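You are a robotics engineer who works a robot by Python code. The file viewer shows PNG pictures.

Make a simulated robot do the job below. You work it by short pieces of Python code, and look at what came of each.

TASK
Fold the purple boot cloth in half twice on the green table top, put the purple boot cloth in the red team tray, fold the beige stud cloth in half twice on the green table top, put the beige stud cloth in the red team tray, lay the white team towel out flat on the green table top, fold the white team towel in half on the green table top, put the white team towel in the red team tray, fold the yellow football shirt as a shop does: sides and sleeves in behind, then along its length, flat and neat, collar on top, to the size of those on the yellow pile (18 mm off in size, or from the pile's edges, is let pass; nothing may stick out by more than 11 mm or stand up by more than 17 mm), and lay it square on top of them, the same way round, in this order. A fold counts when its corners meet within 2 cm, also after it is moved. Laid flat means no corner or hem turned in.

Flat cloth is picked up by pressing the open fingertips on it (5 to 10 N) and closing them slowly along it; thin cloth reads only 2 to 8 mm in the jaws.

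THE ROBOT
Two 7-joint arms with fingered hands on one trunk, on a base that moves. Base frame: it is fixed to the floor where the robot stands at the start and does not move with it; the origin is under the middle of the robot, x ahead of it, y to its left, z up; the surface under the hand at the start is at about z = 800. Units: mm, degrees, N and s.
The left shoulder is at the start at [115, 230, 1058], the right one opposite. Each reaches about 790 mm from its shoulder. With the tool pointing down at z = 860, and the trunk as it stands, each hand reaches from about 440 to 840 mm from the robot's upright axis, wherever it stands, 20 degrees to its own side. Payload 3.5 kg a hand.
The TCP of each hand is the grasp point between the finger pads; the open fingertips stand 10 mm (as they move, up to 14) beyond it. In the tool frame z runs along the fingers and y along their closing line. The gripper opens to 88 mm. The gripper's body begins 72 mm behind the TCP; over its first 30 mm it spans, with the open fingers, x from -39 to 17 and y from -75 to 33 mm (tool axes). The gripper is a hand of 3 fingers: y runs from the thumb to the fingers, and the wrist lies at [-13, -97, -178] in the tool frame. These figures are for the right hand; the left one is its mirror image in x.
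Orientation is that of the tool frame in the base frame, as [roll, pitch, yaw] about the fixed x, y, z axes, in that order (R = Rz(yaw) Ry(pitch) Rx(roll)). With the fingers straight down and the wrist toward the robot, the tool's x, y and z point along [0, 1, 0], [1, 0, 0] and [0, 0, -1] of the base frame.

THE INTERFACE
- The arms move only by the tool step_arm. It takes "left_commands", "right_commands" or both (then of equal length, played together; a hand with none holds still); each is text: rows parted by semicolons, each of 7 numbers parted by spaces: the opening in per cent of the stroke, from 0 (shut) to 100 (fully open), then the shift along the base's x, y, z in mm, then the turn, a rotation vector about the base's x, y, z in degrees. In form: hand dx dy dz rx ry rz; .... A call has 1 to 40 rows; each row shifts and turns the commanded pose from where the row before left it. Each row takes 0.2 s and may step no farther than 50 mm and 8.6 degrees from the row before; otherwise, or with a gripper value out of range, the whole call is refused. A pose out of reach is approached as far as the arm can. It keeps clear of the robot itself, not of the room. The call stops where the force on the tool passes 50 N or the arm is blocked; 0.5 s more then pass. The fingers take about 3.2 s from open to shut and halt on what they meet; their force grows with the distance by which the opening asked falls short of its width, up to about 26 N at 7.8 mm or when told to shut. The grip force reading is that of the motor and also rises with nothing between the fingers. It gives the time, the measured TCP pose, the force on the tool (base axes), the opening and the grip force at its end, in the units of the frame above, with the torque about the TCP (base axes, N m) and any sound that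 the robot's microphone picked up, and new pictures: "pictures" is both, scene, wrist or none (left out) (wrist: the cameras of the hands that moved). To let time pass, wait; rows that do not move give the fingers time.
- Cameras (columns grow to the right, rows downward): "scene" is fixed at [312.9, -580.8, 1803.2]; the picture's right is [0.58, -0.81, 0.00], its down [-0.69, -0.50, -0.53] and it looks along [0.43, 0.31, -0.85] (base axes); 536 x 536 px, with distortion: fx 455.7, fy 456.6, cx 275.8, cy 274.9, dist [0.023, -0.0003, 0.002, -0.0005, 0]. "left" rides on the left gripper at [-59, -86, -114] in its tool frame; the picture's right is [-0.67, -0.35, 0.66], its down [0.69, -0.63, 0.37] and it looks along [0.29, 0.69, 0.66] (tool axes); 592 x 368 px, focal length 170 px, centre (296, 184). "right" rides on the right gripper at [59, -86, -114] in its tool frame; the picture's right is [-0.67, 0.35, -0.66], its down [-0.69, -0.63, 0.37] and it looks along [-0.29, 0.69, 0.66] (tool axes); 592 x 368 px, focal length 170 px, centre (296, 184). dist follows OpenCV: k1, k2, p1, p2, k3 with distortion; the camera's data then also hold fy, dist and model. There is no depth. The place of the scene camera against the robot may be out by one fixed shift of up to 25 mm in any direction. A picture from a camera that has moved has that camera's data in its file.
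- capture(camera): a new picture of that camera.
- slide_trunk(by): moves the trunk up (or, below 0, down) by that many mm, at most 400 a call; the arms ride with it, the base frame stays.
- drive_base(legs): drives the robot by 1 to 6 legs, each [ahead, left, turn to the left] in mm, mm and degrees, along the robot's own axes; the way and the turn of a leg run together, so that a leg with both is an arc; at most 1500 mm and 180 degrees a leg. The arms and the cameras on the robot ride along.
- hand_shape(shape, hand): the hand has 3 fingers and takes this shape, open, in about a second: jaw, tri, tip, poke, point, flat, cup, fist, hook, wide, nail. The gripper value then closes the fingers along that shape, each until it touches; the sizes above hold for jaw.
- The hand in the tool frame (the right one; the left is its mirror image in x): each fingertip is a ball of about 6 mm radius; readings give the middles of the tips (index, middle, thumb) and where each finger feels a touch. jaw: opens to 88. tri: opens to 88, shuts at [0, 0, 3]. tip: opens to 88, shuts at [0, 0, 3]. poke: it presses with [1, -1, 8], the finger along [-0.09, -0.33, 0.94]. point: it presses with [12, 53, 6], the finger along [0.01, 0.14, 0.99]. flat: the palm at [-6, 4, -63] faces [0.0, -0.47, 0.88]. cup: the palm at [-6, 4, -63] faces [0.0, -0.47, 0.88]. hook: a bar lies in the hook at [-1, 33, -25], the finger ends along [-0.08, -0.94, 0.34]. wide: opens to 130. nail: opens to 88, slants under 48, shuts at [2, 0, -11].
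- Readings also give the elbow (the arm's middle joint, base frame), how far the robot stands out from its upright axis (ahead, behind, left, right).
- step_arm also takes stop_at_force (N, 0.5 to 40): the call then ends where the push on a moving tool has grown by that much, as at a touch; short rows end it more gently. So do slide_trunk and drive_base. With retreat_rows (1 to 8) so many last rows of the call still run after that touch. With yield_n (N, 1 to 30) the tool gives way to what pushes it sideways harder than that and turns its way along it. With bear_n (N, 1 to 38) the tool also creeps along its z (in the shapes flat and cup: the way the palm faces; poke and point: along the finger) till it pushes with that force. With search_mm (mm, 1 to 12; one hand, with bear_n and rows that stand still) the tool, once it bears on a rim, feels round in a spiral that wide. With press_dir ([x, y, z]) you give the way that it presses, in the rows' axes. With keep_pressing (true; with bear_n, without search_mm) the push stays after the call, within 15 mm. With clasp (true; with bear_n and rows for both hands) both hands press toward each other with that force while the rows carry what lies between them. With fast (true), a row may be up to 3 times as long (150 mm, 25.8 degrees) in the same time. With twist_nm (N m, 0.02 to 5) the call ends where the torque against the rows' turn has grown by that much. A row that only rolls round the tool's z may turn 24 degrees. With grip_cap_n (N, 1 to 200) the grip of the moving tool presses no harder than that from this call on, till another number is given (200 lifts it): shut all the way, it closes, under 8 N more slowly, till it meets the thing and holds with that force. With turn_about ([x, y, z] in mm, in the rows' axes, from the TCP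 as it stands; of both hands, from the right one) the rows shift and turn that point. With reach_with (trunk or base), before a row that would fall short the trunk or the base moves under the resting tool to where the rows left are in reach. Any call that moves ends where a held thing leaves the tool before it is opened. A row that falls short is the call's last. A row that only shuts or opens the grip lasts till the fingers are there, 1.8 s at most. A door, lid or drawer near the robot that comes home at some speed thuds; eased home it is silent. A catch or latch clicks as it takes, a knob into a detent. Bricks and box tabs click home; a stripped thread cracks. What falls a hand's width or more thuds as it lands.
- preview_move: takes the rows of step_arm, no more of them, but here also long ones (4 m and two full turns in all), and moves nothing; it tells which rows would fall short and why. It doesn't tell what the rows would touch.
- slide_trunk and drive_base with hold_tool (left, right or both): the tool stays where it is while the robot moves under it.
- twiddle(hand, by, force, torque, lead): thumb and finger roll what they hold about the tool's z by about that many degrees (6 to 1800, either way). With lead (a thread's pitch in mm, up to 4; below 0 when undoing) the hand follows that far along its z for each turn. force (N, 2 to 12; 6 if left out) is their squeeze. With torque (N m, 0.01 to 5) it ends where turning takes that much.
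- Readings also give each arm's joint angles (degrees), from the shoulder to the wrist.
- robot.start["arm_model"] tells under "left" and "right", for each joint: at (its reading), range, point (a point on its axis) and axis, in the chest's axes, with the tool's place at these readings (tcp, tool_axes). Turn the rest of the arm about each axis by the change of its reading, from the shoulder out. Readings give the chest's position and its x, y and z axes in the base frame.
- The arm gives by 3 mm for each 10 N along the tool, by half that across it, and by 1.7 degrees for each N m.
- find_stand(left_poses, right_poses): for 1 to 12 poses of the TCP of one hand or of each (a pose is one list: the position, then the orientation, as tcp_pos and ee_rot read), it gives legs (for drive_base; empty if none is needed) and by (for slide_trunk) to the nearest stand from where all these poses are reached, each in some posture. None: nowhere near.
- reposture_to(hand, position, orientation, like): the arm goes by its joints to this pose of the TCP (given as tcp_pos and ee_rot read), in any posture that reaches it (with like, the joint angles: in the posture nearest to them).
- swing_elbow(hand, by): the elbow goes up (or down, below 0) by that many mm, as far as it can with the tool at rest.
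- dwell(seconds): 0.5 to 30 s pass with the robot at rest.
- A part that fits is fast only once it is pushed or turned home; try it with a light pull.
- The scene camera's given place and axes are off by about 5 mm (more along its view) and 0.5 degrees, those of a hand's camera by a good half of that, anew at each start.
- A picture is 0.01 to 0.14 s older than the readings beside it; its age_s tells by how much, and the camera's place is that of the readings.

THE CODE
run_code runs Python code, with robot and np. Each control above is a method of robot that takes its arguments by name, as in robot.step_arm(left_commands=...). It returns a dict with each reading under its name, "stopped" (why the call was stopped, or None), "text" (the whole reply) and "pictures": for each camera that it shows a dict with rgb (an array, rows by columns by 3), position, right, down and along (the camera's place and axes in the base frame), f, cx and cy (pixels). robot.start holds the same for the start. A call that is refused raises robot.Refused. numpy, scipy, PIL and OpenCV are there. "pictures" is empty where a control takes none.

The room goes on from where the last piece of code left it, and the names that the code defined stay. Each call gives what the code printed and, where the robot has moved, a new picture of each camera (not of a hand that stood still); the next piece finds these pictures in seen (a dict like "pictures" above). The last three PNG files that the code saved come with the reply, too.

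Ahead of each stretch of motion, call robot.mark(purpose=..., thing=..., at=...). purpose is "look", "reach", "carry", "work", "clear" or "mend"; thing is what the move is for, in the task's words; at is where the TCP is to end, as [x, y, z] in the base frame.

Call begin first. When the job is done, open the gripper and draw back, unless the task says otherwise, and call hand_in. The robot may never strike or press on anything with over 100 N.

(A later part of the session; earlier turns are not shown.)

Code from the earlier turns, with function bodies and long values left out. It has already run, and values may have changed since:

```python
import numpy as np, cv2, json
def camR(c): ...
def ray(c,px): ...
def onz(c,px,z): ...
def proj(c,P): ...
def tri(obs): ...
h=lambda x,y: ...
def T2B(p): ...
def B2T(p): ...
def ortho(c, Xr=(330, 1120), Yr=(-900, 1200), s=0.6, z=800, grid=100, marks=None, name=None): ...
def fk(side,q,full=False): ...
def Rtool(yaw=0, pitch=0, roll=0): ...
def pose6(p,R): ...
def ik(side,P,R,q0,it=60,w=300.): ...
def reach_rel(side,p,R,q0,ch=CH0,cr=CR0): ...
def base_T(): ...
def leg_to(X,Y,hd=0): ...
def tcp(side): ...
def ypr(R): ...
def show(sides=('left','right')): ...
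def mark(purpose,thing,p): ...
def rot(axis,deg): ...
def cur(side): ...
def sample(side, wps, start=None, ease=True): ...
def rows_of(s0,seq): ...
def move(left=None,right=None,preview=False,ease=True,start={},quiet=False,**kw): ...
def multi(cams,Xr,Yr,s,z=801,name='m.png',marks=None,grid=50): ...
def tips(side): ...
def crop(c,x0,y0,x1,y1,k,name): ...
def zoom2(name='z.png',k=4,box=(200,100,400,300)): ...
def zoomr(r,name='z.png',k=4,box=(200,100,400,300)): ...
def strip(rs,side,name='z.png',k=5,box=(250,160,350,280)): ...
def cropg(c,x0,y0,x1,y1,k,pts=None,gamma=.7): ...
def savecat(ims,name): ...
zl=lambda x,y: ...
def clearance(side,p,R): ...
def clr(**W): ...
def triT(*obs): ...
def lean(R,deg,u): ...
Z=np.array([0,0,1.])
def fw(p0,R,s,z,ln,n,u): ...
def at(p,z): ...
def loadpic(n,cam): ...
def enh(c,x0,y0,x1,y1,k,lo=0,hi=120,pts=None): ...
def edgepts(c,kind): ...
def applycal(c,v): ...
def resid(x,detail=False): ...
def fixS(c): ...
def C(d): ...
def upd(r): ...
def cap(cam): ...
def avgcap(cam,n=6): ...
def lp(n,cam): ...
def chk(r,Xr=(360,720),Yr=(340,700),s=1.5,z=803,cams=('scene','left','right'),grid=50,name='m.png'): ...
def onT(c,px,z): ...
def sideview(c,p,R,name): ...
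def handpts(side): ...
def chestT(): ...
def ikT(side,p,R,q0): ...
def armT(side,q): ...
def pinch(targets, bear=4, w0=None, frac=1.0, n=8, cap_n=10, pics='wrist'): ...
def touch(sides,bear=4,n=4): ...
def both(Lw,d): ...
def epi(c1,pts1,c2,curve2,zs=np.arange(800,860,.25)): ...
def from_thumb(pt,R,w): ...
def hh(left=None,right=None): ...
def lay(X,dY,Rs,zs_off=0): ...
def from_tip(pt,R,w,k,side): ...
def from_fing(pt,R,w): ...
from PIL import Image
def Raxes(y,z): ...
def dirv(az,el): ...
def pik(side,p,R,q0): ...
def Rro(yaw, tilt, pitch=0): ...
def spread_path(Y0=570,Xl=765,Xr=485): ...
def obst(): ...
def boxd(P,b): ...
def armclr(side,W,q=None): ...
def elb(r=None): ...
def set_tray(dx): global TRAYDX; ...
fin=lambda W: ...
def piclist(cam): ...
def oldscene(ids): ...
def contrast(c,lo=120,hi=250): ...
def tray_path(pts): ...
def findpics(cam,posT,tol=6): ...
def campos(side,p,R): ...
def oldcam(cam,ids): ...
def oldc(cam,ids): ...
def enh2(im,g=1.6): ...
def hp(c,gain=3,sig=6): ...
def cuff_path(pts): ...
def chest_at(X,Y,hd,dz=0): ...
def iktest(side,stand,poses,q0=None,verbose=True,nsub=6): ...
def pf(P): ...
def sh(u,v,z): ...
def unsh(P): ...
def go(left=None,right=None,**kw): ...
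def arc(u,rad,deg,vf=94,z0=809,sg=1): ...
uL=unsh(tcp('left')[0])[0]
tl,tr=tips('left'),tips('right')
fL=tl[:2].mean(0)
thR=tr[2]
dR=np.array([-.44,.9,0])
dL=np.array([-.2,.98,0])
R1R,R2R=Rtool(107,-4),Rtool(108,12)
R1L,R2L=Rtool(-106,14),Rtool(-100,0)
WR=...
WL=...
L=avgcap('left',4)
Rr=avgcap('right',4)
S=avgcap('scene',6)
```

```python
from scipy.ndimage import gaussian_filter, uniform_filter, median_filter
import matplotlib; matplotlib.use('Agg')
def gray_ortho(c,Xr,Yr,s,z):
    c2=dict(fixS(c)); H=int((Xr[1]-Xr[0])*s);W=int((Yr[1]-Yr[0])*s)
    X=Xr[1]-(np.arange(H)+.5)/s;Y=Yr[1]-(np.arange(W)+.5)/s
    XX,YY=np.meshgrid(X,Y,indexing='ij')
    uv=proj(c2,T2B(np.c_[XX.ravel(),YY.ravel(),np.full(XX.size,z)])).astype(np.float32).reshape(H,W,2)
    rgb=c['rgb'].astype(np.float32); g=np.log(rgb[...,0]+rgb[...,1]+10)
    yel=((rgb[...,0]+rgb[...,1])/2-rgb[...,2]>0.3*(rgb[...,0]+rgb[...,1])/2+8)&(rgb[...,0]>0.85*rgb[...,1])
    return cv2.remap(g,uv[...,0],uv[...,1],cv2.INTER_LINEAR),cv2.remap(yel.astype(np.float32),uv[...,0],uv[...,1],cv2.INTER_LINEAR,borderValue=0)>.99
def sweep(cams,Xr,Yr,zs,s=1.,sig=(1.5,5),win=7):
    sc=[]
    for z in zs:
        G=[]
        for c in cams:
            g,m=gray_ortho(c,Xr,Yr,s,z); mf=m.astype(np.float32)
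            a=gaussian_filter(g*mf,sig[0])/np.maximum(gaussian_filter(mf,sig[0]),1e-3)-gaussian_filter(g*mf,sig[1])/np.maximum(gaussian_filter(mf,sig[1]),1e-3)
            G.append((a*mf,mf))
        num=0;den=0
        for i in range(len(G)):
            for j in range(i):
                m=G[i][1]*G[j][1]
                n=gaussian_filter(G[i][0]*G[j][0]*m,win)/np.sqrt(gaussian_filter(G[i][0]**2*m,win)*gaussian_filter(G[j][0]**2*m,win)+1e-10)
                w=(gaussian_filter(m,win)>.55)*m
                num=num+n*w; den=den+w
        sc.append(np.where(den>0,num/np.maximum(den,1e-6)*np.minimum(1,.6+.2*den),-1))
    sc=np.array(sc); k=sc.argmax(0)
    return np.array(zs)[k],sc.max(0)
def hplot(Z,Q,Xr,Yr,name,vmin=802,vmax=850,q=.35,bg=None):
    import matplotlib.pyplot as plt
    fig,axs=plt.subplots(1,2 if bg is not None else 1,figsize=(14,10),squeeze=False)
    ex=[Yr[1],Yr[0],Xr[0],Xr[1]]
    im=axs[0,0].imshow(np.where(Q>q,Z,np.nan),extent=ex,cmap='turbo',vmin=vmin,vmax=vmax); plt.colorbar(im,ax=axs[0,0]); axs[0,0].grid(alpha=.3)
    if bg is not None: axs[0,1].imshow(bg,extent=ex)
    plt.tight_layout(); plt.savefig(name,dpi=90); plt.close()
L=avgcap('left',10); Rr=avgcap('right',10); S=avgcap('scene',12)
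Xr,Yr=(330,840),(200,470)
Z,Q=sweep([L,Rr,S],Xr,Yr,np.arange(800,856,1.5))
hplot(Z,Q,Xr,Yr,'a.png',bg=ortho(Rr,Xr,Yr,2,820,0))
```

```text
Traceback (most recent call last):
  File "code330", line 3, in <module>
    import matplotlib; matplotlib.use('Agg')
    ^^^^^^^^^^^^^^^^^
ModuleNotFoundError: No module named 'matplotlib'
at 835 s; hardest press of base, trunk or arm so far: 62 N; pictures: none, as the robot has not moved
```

```python
from scipy.ndimage import gaussian_filter
def gray_ortho(c,Xr,Yr,s,z):
    c2=dict(fixS(c)); H=int((Xr[1]-Xr[0])*s);W=int((Yr[1]-Yr[0])*s)
    X=Xr[1]-(np.arange(H)+.5)/s;Y=Yr[1]-(np.arange(W)+.5)/s
    XX,YY=np.meshgrid(X,Y,indexing='ij')
    uv=proj(c2,T2B(np.c_[XX.ravel(),YY.ravel(),np.full(XX.size,z)])).astype(np.float32).reshape(H,W,2)
    rgb=c['rgb'].astype(np.float32); g=np.log(rgb[...,0]+rgb[...,1]+10)
    yel=((rgb[...,0]+rgb[...,1])/2-rgb[...,2]>0.3*(rgb[...,0]+rgb[...,1])/2+8)&(rgb[...,0]>0.85*rgb[...,1])
    return cv2.remap(g,uv[...,0],uv[...,1],cv2.INTER_LINEAR),cv2.remap(yel.astype(np.float32),uv[...,0],uv[...,1],cv2.INTER_LINEAR,borderValue=0)>.99
def sweep(cams,Xr,Yr,zs,s=1.,sig=(1.5,5),win=7):
    sc=[]
    for z in zs:
        G=[]
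        for c in cams:
            g,m=gray_ortho(c,Xr,Yr,s,z); mf=m.astype(np.float32)
            a=gaussian_filter(g*mf,sig[0])/np.maximum(gaussian_filter(mf,sig[0]),1e-3)-gaussian_filter(g*mf,sig[1])/np.maximum(gaussian_filter(mf,sig[1]),1e-3)
            G.append((a*mf,mf))
        num=0;den=0
        for i in range(len(G)):
            for j in range(i):
                m=G[i][1]*G[j][1]
                n=gaussian_filter(G[i][0]*G[j][0]*m,win)/np.sqrt(gaussian_filter(G[i][0]**2*m,win)*gaussian_filter(G[j][0]**2*m,win)+1e-10)
                w=(gaussian_filter(m,win)>.55)*m
                num=num+n*w; den=den+w
        sc.append(np.where(den>0,num/np.maximum(den,1e-6)*np.minimum(1,.6+.2*den),-1))
    sc=np.array(sc); k=sc.argmax(0)
    return np.array(zs)[k],sc.max(0)
def hplot(Z,Q,Xr,Yr,vmin=802,vmax=850,q=.3,k=2,step=25):
    im=cv2.applyColorMap(np.clip((Z-vmin)/(vmax-vmin)*255,0,255).astype(np.uint8),cv2.COLORMAP_TURBO)[...,::-1].copy(); im[Q<q]=60
    s=Z.shape[0]/(Xr[1]-Xr[0]); im=cv2.resize(im,None,fx=k/s,fy=k/s,interpolation=cv2.INTER_NEAREST)
    for x in range(int(np.ceil(Xr[0]/step))*step,Xr[1],step):
        for y in range(int(np.ceil(Yr[0]/step))*step,Yr[1],step):
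            i,j=int((Xr[1]-x)*s),int((Yr[1]-y)*s); w=int(5*s); zz=Z[max(i-w,0):i+w,max(j-w,0):j+w]; qq=Q[max(i-w,0):i+w,max(j-w,0):j+w]>q
            if qq.size and qq.mean()>.5: cv2.putText(im,str(int(round(np.median(zz[qq])-801.5))),(int((Yr[1]-y)*k)-9,int((Xr[1]-x)*k)+5),0,.5,(255,255,255),1,cv2.LINE_AA)
    for x in range(int(np.ceil(Xr[0]/50))*50,Xr[1],50): cv2.putText(im,str(x),(2,int((Xr[1]-x)*k)),0,.4,(0,255,255),1,cv2.LINE_AA)
    for y in range(int(np.ceil(Yr[0]/50))*50,Yr[1],50): cv2.putText(im,str(y),(int((Yr[1]-y)*k)-10,12),0,.4,(0,255,255),1,cv2.LINE_AA)
    return im
L=avgcap('left',10); Rr=avgcap('right',10); S=avgcap('scene',12)
Xr,Yr=(330,840),(200,470)
Z,Q=sweep([L,Rr,S],Xr,Yr,np.arange(800,856,1.5))
savecat([hplot(Z,Q,Xr,Yr),ortho(Rr,Xr,Yr,2,820,50),ortho(L,Xr,Yr,2,820,50)],'a.png')
```

```text
at 835 s; hardest press of base, trunk or arm so far: 62 N; pictures: a.png
```

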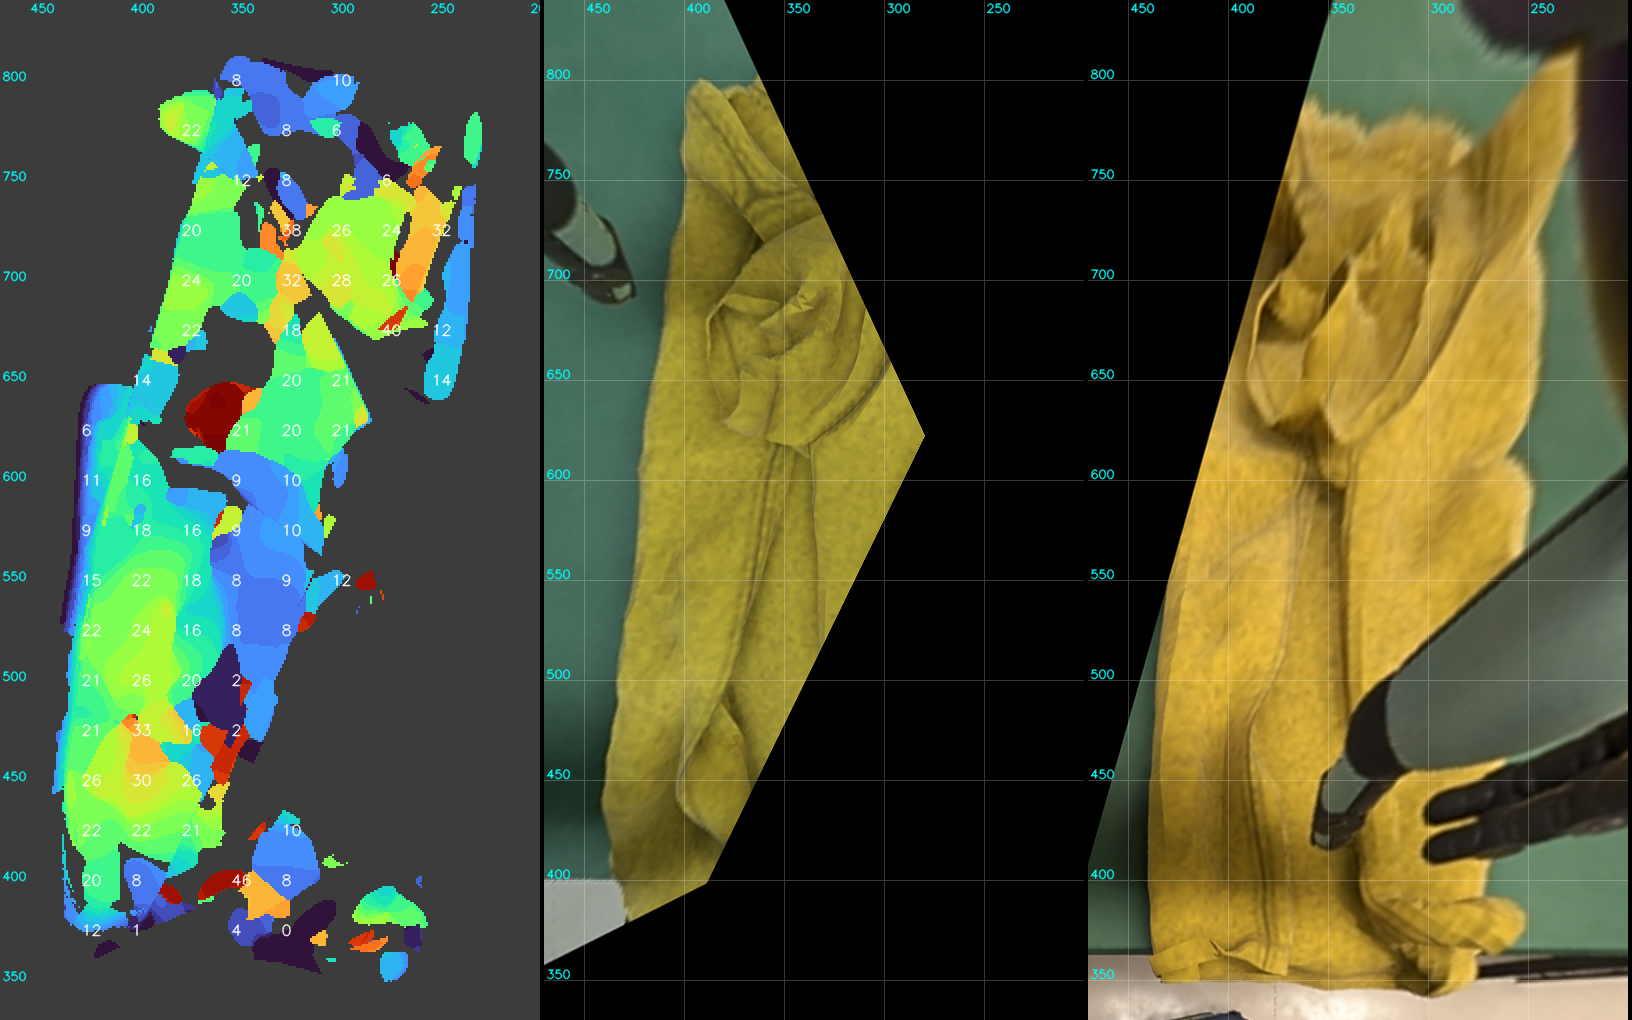

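```python
savecat([cropg(L,280,140,400,260,8,gamma=1.0),cropg(S,125,330,185,390,16,gamma=1.0)],'a.png')
savecat([cropg(Rr,110,210,300,368,6,gamma=.8),cropg(L,165,270,255,368,9,gamma=1.)],'b2.png')
```

```text
at 835 s; hardest press of base, trunk or arm so far: 62 N; pictures: a.png, b2.png
```

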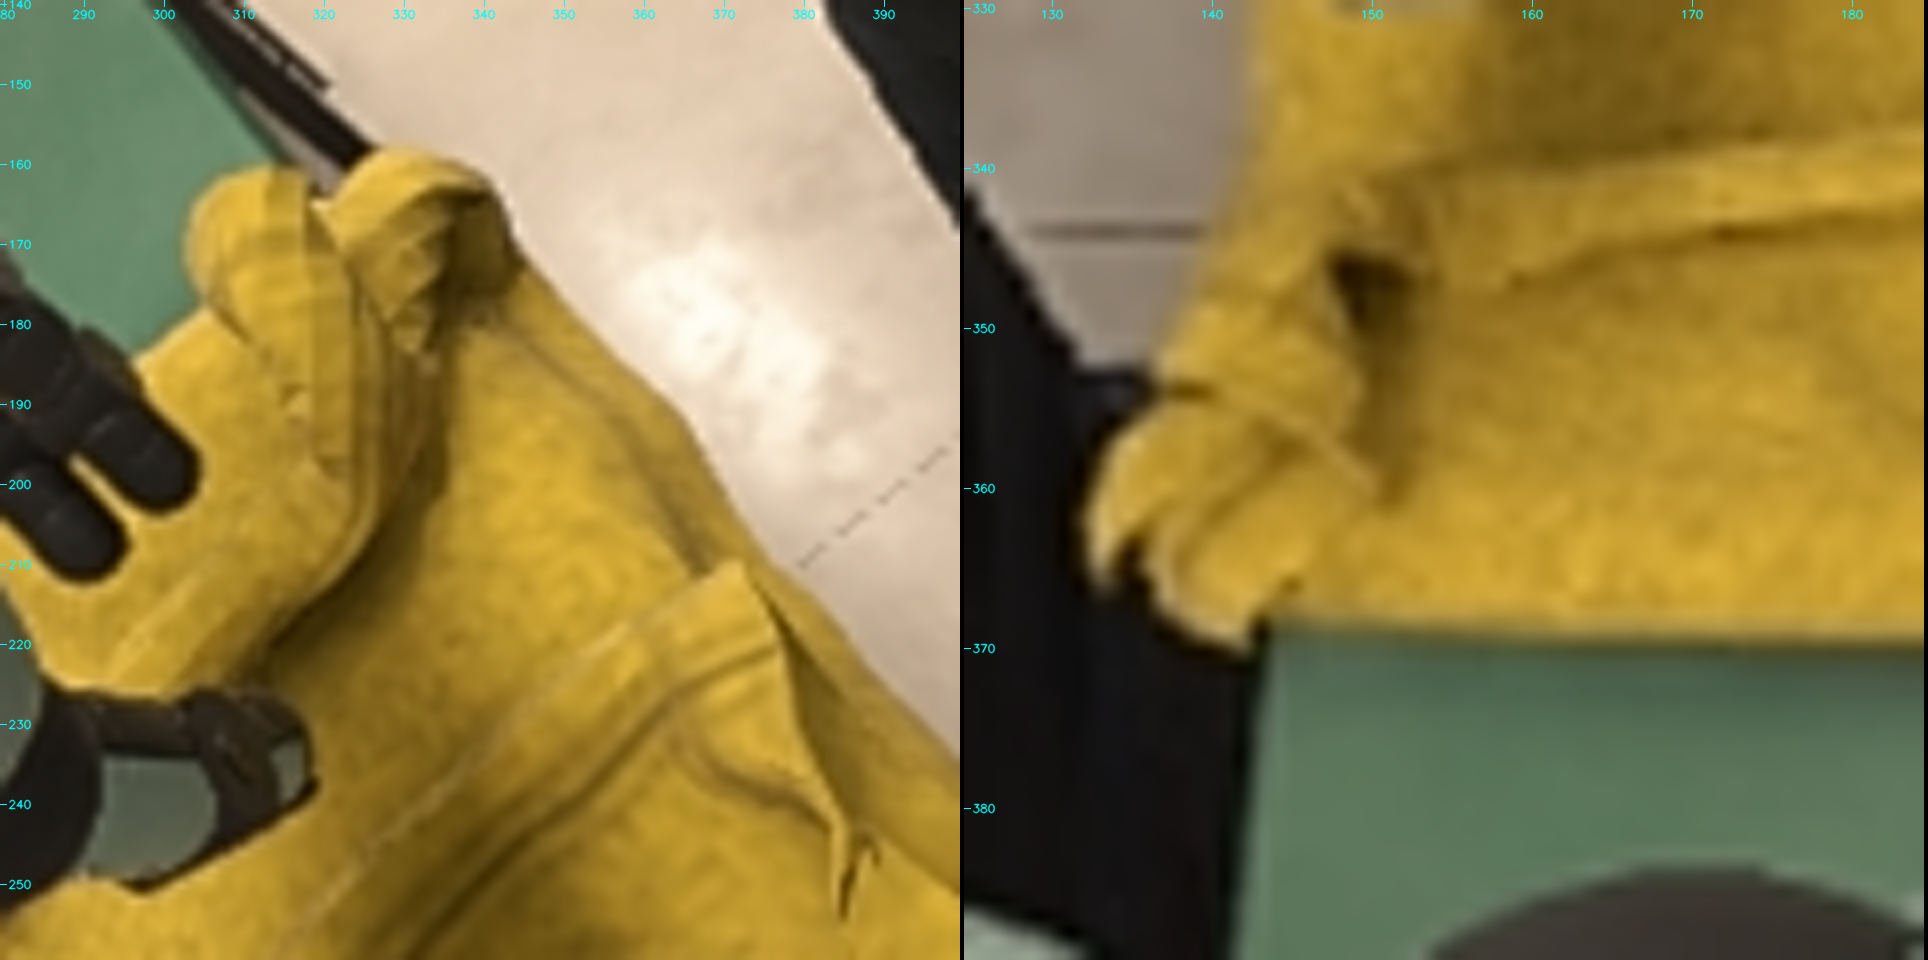

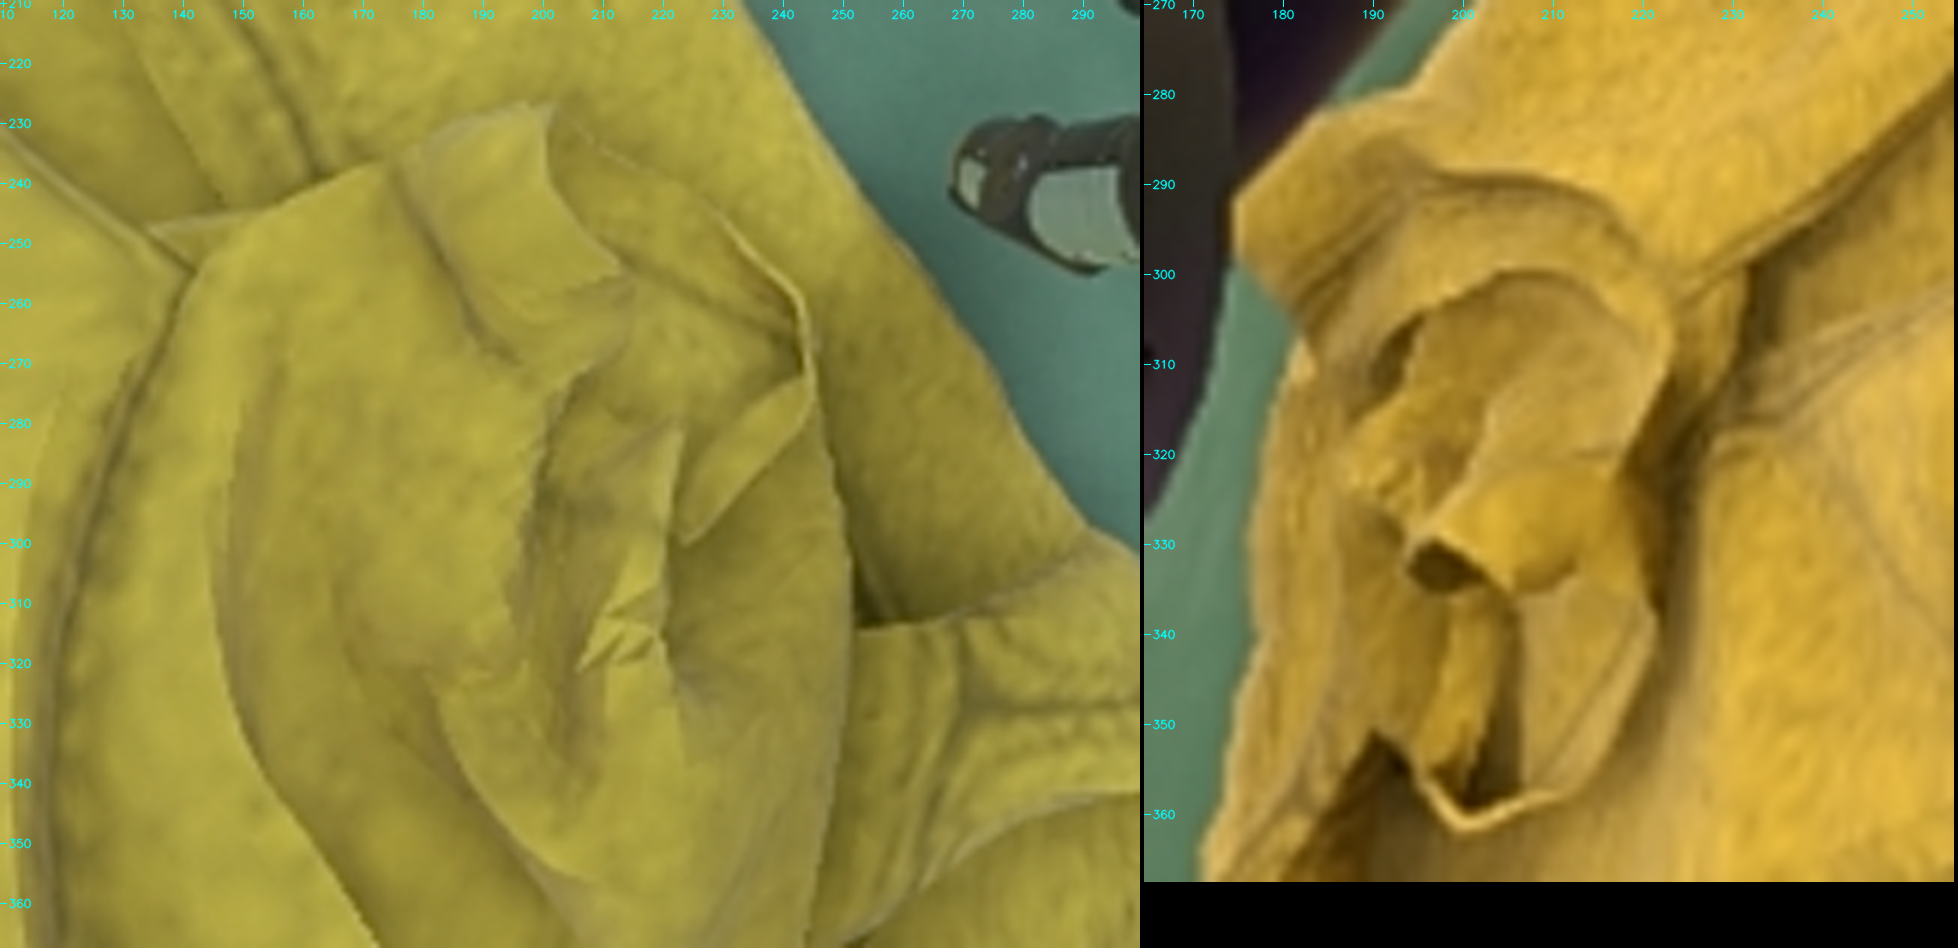

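```python
print(triT((L,(312,163)),(S,(142,369.5))),triT((L,(330,159)),(S,(133,365))))
mark('work','yellow football shirt',(345,360,825))
RL=Rtool(-92,-12); w=45
WL=[(6,from_fing((380,236,858),RL,w),RL,w),(3,from_fing((378,236,828),RL,w),RL,w),(4,from_fing((364,285,829),RL,w),RL,w),(4,from_fing((348,330,820),RL,w),RL,w),(2,from_fing((338,348,816),RL,w),RL,w),(4,from_fing((345,355,870),RL,w),Rtool(-90,0),w)]
RR_=Rtool(76,2); pR=from_thumb((671,310,826),RR_,4)
WR=[(9,at(pR,872),RR_,(30,4)),(8,at(pR,850),RR_,4),(6,at(pR,846),RR_,4)]
hh(WL,WR)
r=go(left=WL,right=WR)
L=avgcap('left',4); Rr=avgcap('right',4); S=avgcap('scene',6)
savecat([cropg(L,260,120,420,280,6,gamma=1.0),cropg(S,120,290,200,390,9,gamma=1.0)],'a.png')
savecat([cropg(Rr,180,120,400,340,4,gamma=.8)],'b2.png')
```

```text
([371.3, 254.7, 814.1], [[0.2, -0.3], [0.2, -0.1]]) ([347.9, 269.3, 807.5], [[0.3, -0.6], [0.4, -0.1]])
hand-hand (147.4, 8)
left forearm clr (116, 'tray', 14) elbow [291. 751. 992.] ikerr 0.9
right forearm clr (171, 'table', 22) elbow [ 467.    3. 1044.] ikerr 0.9
left clearance (39.7, 'table5')
right clearance (61.2, 'table5')
left 23 rows, max step [23.2  3. ]
right 23 rows, max step [14.9  2.8]
t 840.4 stopped None base [ 68.2 319.6  12. ] chest z 1131.4
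  left [346.4 382.3 879.2] ypr [-89.8  -0.    0.1] w 42.9 gf 0.1 F [ 1.   1.  -0.2] q [58, 42, -57, 134, 95, -82, 15]
  right [673.1 317.4 846.8] ypr [76.   2.3  0.1] w 4.3 gf 0.0 F [ 0.4 -0.6  1.9] q [66, 48, -56, 80, 107, -61, -13]
  >> ["left joints allow a turn about the tool's z of: [260.0, -30.0]", "right joints allow a turn about the tool's z of: [130.0, -60.0]", 'hardest press of base, trunk or arm so far: 62 N', 'stops so far: 1']
   elbows [[290.0, 750.0, 992.0], [465.0, -0.0, 1043.0]]
at 840 s; hardest press of base, trunk or arm so far: 62 N; pictures: scene, right, left, a.png, b2.png
```

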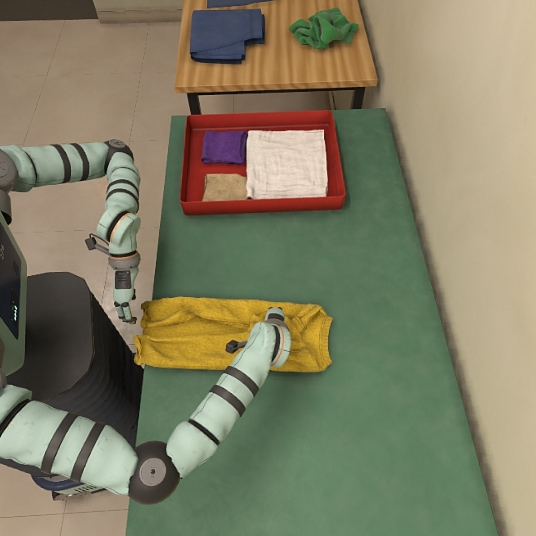

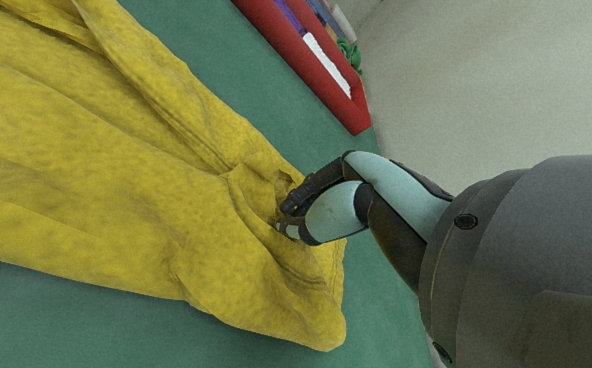

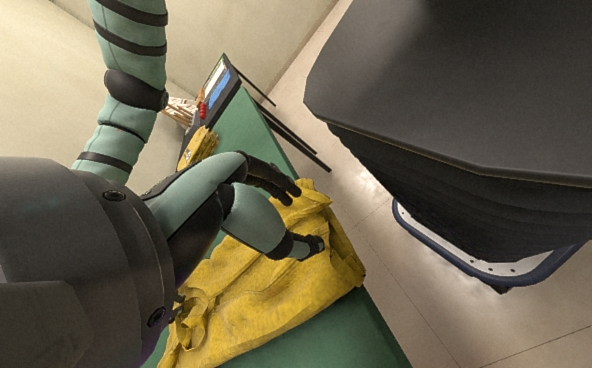

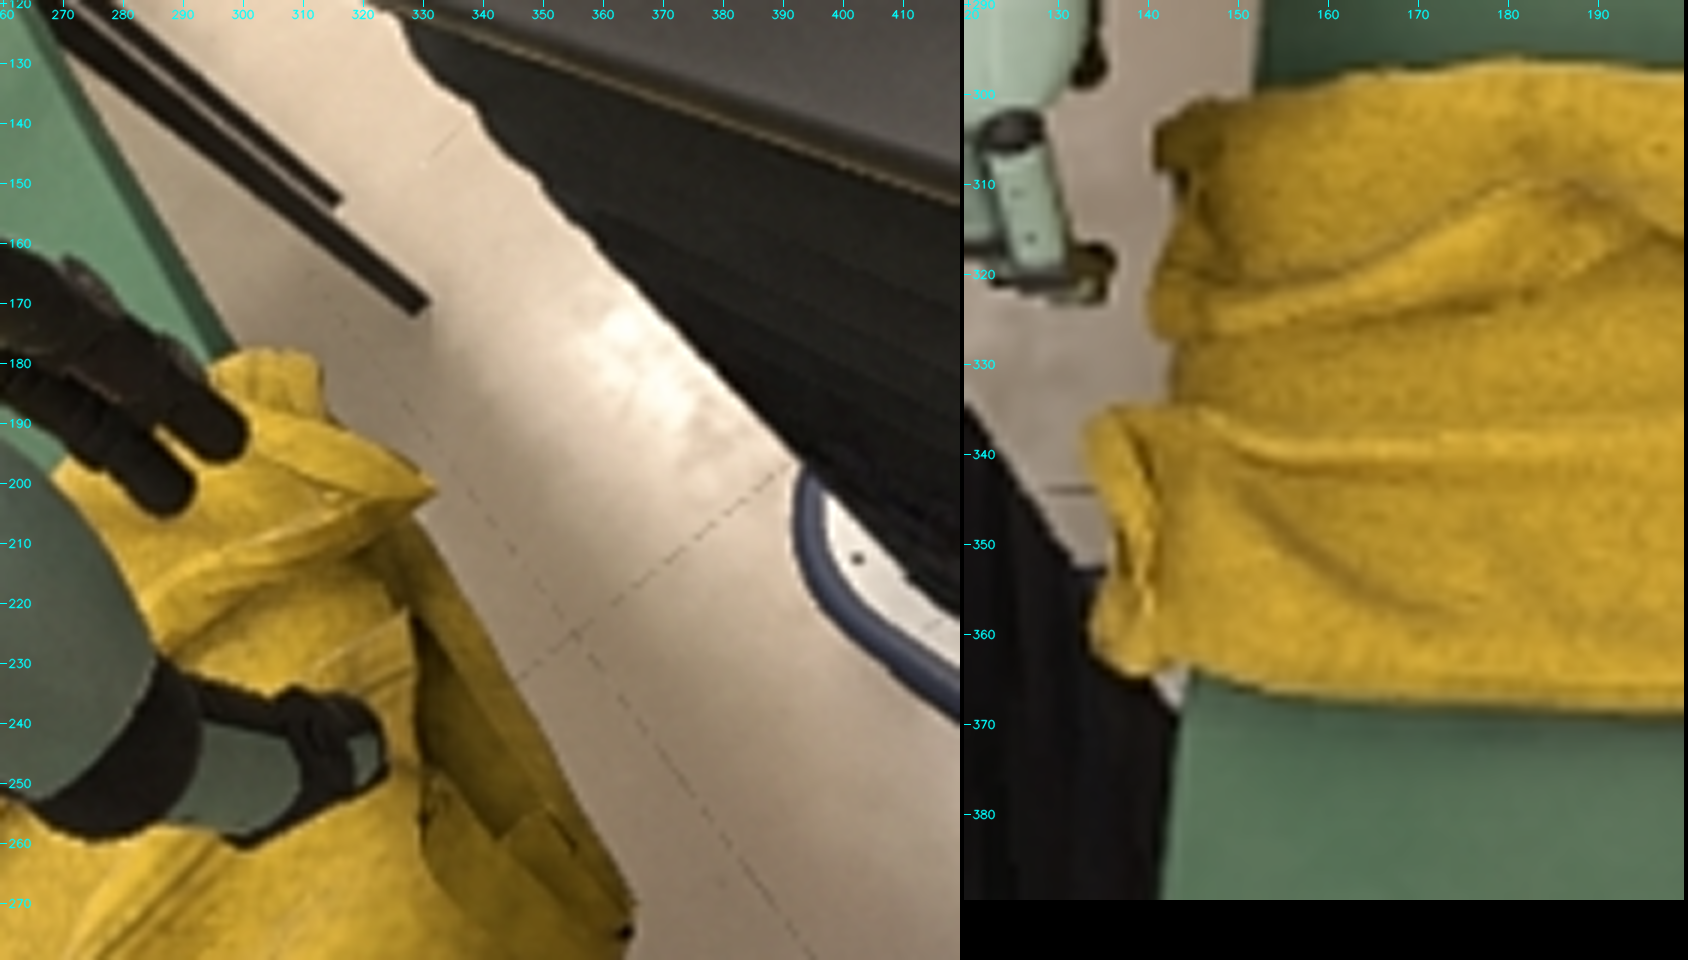

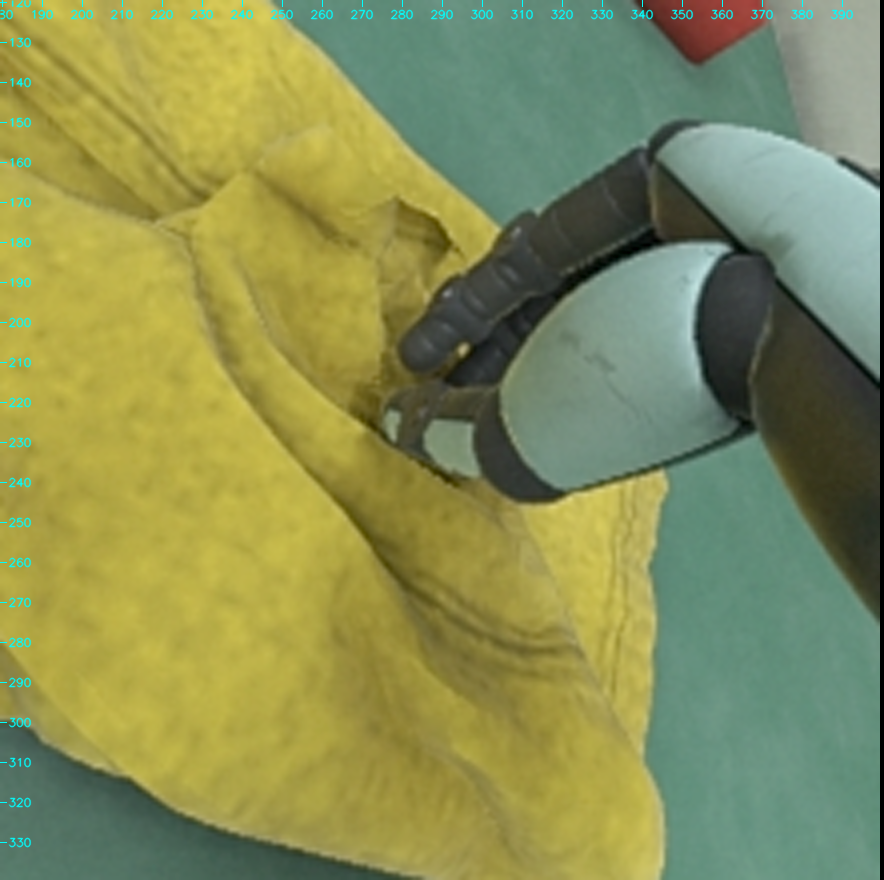

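```python
mark('work','yellow football shirt',(683,352,822))
r=move(right=[(4,at(pR,822),RR_,4)],quiet=True)
r=touch(['right'],bear=3,n=4); th=tips('right')[2]; print(tips('right').round(1))
p,R=tcp('right'); y=R[:,1].copy(); y[2]=0; y/=np.linalg.norm(y)
R2=Rtool(76,3.5)
r=move(right=[(14,p+y*35+[0,0,1.5],R2,(4,76)),(2,None,None,76)],ease=False,bear_n=3)
print(tips('right').round(1))
Ra=avgcap('right',3)
p,R=tcp('right')
mark('clear','yellow football shirt',(660,250,905))
r=go(right=[(4,p+[0,0,45],Rtool(76,3),70),(6,[665,235,905],Rtool(70,3),50)],left=[(10,[450,420,905],Rtool(-70,5),43)])
L=avgcap('left',8); Rr=avgcap('right',8); S=avgcap('scene',8)
Z,Q=sweep([L,Rr,S],Xr,Yr,np.arange(800,856,1.5))
savecat([hplot(Z,Q,Xr,Yr),ortho(Rr,Xr,Yr,2,820,50),ortho(S,Xr,Yr,2,820,50)],'a.png')
Image.fromarray(np.concatenate([cv2.resize(L['rgb'],None,fx=1.8,fy=1.8),cv2.resize(Rr['rgb'],None,fx=1.8,fy=1.8)],0)).save('b2.png')
```

```text
>> ["right joints allow a turn about the tool's z of: [130.0, -60.0]", 'hardest press of base, trunk or arm so far: 62 N', 'stops so far: 1']
right 4 rows, max step [0. 0.]
t 842.6 stopped None base [ 68.2 319.6  12. ] chest z 1131.4
  right [672.9 317.1 821.2] ypr [76.   1.8  0.1] w 4.3 gf 0.0 F [ 0.  -0.3  2.7] q [64, 46, -56, 77, 105, -59, -15]
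  >> ["right joints allow a turn about the tool's z of: [130.0, -60.0]", 'hardest press of base, trunk or arm so far: 62 N', 'stops so far: 1']
[[669.5 325.8 818.1]
 [683.5 322.9 818.4]
 [670.4 307.5 819.1]]
right 16 rows, max step [2.5 0.1]
t 846.5 stopped None base [ 68.2 319.6  12. ] chest z 1131.4
  right [681.6 351.4 819.3] ypr [76.   3.3  0.1] w 74.9 gf 3.4 F [ 0.3 -1.   1.9] q [66, 40, -56, 71, 104, -58, -16]
  >> ["right joints allow a turn about the tool's z of: [140.0, -40.0]", 'hardest press of base, trunk or arm so far: 62 N', 'stops so far: 1']
[[685.9 390.1 817. ]
 [701.2 393.6 818.9]
 [672.1 314.  812.5]]
left forearm clr (148, 'tray', 0) elbow [ 281.  769. 1004.] ikerr 0.4
right forearm clr (147, 'table', 0) elbow [ 437.  -71. 1080.] ikerr 1.0
left clearance (95.4, 'table5')
right clearance (40.6, 'table5')
left 10 rows, max step [16.7  2. ]
right 10 rows, max step [29.6  1. ]
t 849.6 stopped None base [ 68.3 319.7  12. ] chest z 1131.2
  left [450.5 419.5 904.7] ypr [-70.    5.1   0. ] w 42.9 gf 0.0 F [-0.6 -0.  -0.3] q [57, 46, -48, 123, 95, -75, 16]
  right [665.3 234.8 904.8] ypr [69.9  3.1 -0.1] w 49.9 gf 0.1 F [0.9 0.5 1.4] q [62, 64, -50, 93, 111, -63, -6]
  >> ["left joints allow a turn about the tool's z of: [260.0, -90.0]", "right joints allow a turn about the tool's z of: [120.0, -90.0]", 'hardest press of base, trunk or arm so far: 62 N', 'stops so far: 1']
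   elbows [[279.0, 770.0, 1006.0], [435.0, -74.0, 1079.0]]
at 850 s; hardest press of base, trunk or arm so far: 62 N; pictures: scene, right, left, a.png, b2.png
```

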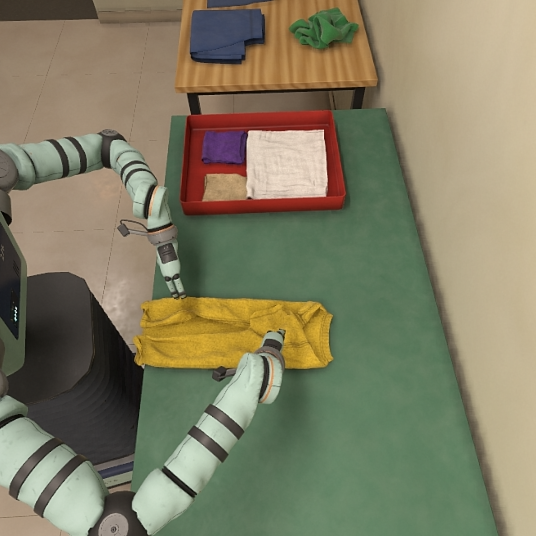

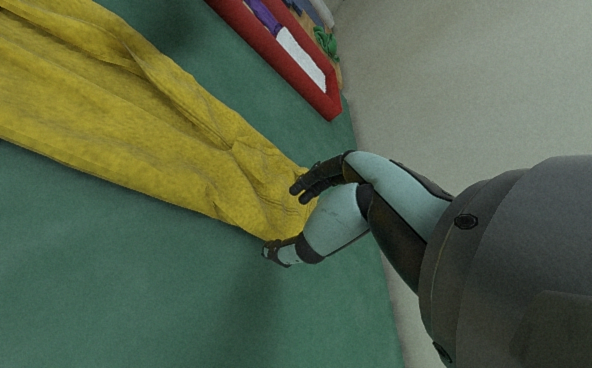

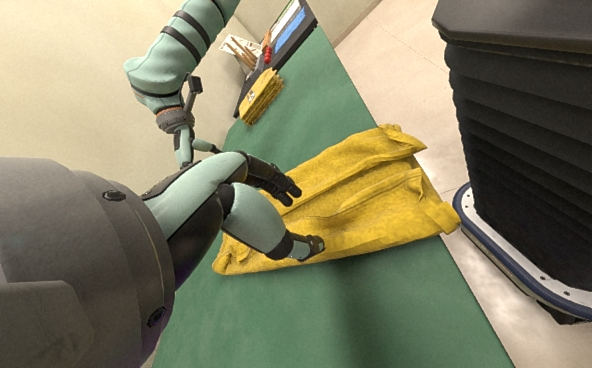

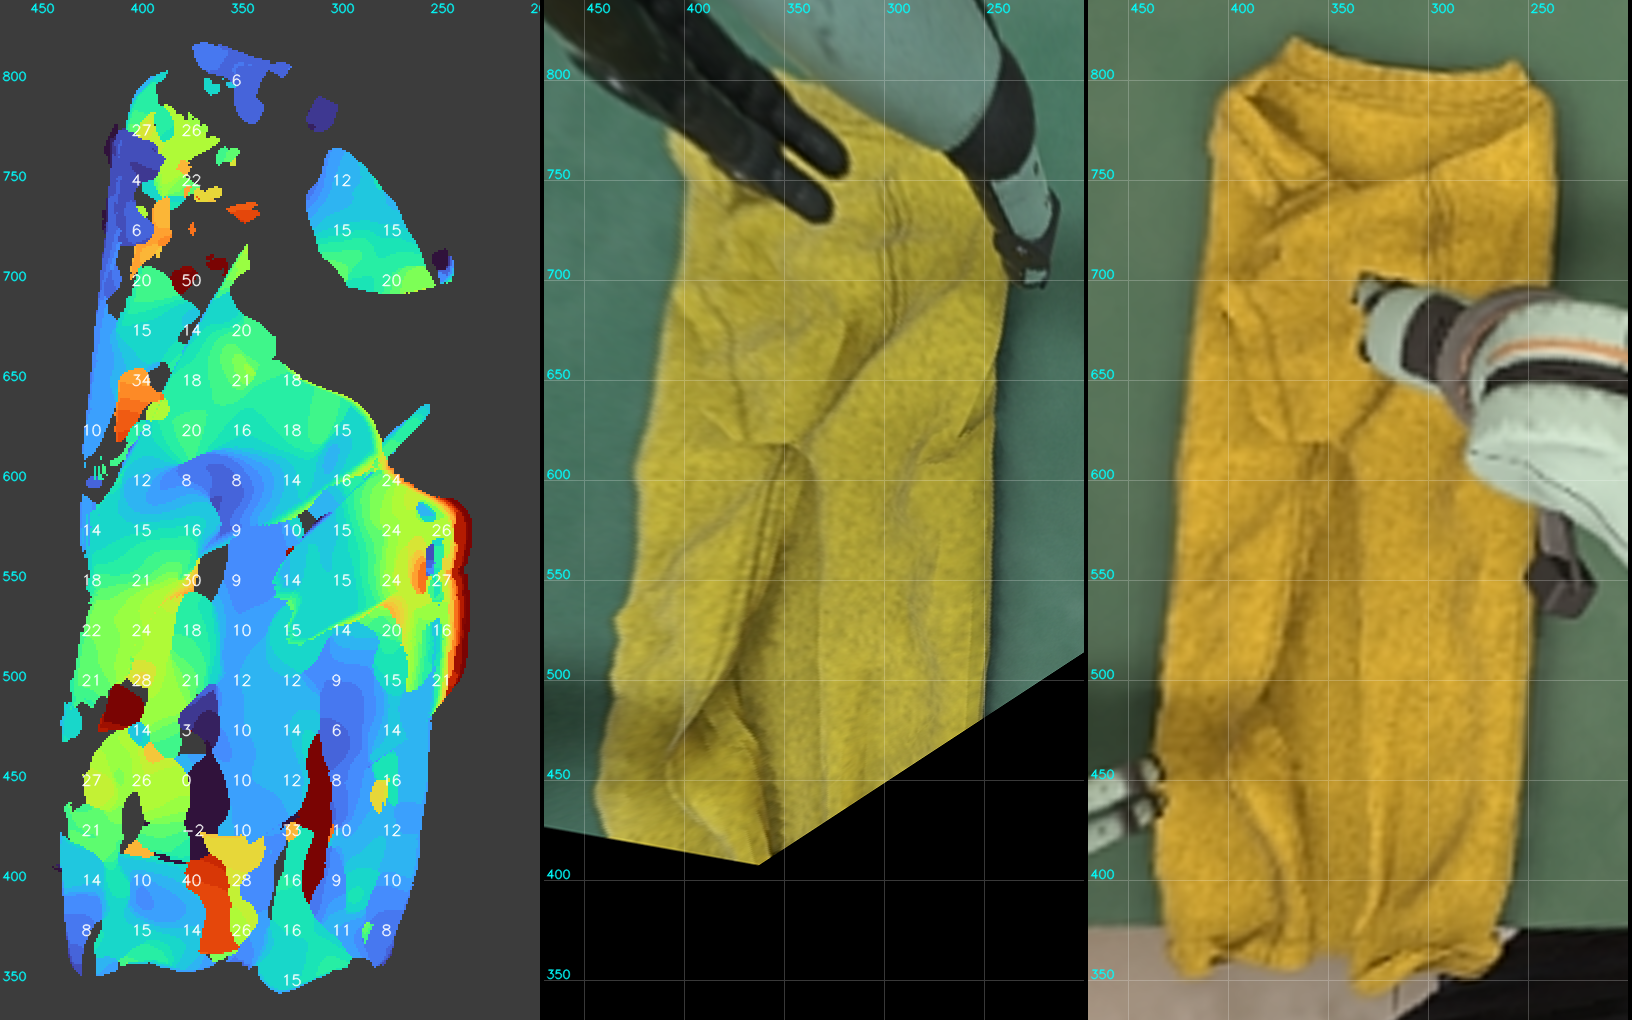

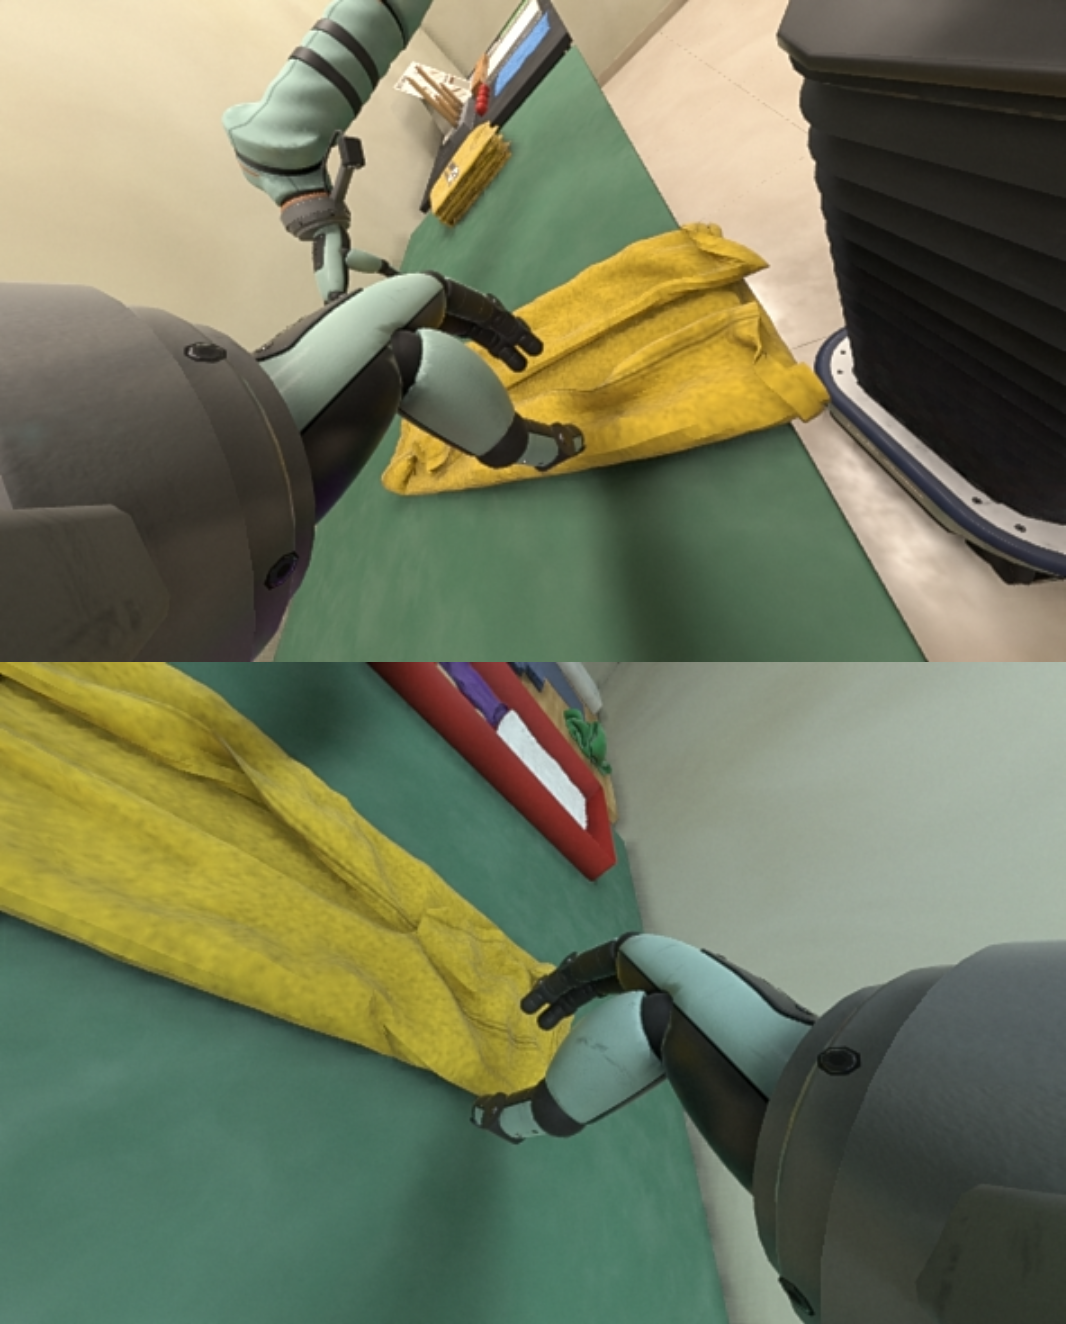

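```python
def ymask(im):
    f=im.astype(np.float32); m=(f[...,0]+f[...,1])/2
    return (m-f[...,2]>0.35*m+6)&(f[...,0]>0.86*f[...,1])
def edges(c,Xs,Yr=(180,500),z=810):
    im=ortho(c,(300,860),Yr,2,z,0); m=ymask(im); g=(im[...,1].astype(int)-im[...,0]>12)
    out=[]
    for X in Xs:
        i=int((860-X)*2); idx=np.where(m[i])[0]
        if len(idx)<10: out.append((None,None)); continue
        a,b=idx[0],idx[-1]
        out.append((round(Yr[1]-a/2,1) if g[i,max(a-6,0)] else None, round(Yr[1]-(b+1)/2,1) if g[i,min(b+6,im.shape[1]-1)] else None))
    return out
Xs=list(range(380,800,30))
eL,eR,eS=edges(L,Xs),edges(Rr,Xs),edges(S,Xs)
print(B2T(L['position']).round(),B2T(Rr['position']).round())
for X,a,b,c in zip(Xs,eL,eR,eS): print(X,'L',a,'R',b,'S',c)
multi([L,S],(320,850),(200,480),2,z=810,name='a.png')
```

```text
[ 362.  490. 1008.] [ 581.  171. 1014.]
380 L (np.float64(440.0), np.float64(268.5)) R (None, None) S (np.float64(440.0), np.float64(266.0))
410 L (np.float64(440.5), np.float64(255.0)) R (None, None) S (np.float64(444.5), np.float64(259.0))
440 L (None, np.float64(253.0)) R (np.float64(457.0), None) S (None, np.float64(255.5))
470 L (None, np.float64(249.0)) R (np.float64(452.0), None) S (None, np.float64(253.5))
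500 L (np.float64(437.5), np.float64(247.0)) R (np.float64(450.5), np.float64(253.5)) S (np.float64(442.0), np.float64(251.0))
530 L (np.float64(435.0), np.float64(242.5)) R (np.float64(447.5), np.float64(251.0)) S (np.float64(438.5), None)
560 L (np.float64(433.0), np.float64(239.0)) R (np.float64(436.0), np.float64(250.0)) S (np.float64(433.5), None)
590 L (np.float64(432.0), None) R (np.float64(434.0), np.float64(249.0)) S (np.float64(432.5), None)
620 L (np.float64(429.5), None) R (np.float64(432.5), np.float64(248.5)) S (np.float64(431.0), None)
650 L (np.float64(427.5), None) R (np.float64(426.0), np.float64(248.0)) S (np.float64(427.5), None)
680 L (np.float64(424.5), None) R (np.float64(422.0), np.float64(243.5)) S (np.float64(424.0), None)
710 L (np.float64(421.0), None) R (np.float64(414.0), None) S (np.float64(419.5), None)
740 L (np.float64(418.0), None) R (np.float64(410.5), None) S (np.float64(416.0), np.float64(237.0))
770 L (np.float64(413.0), None) R (np.float64(414.5), None) S (np.float64(416.0), np.float64(238.5))
at 850 s; hardest press of base, trunk or arm so far: 62 N; pictures: a.png
```

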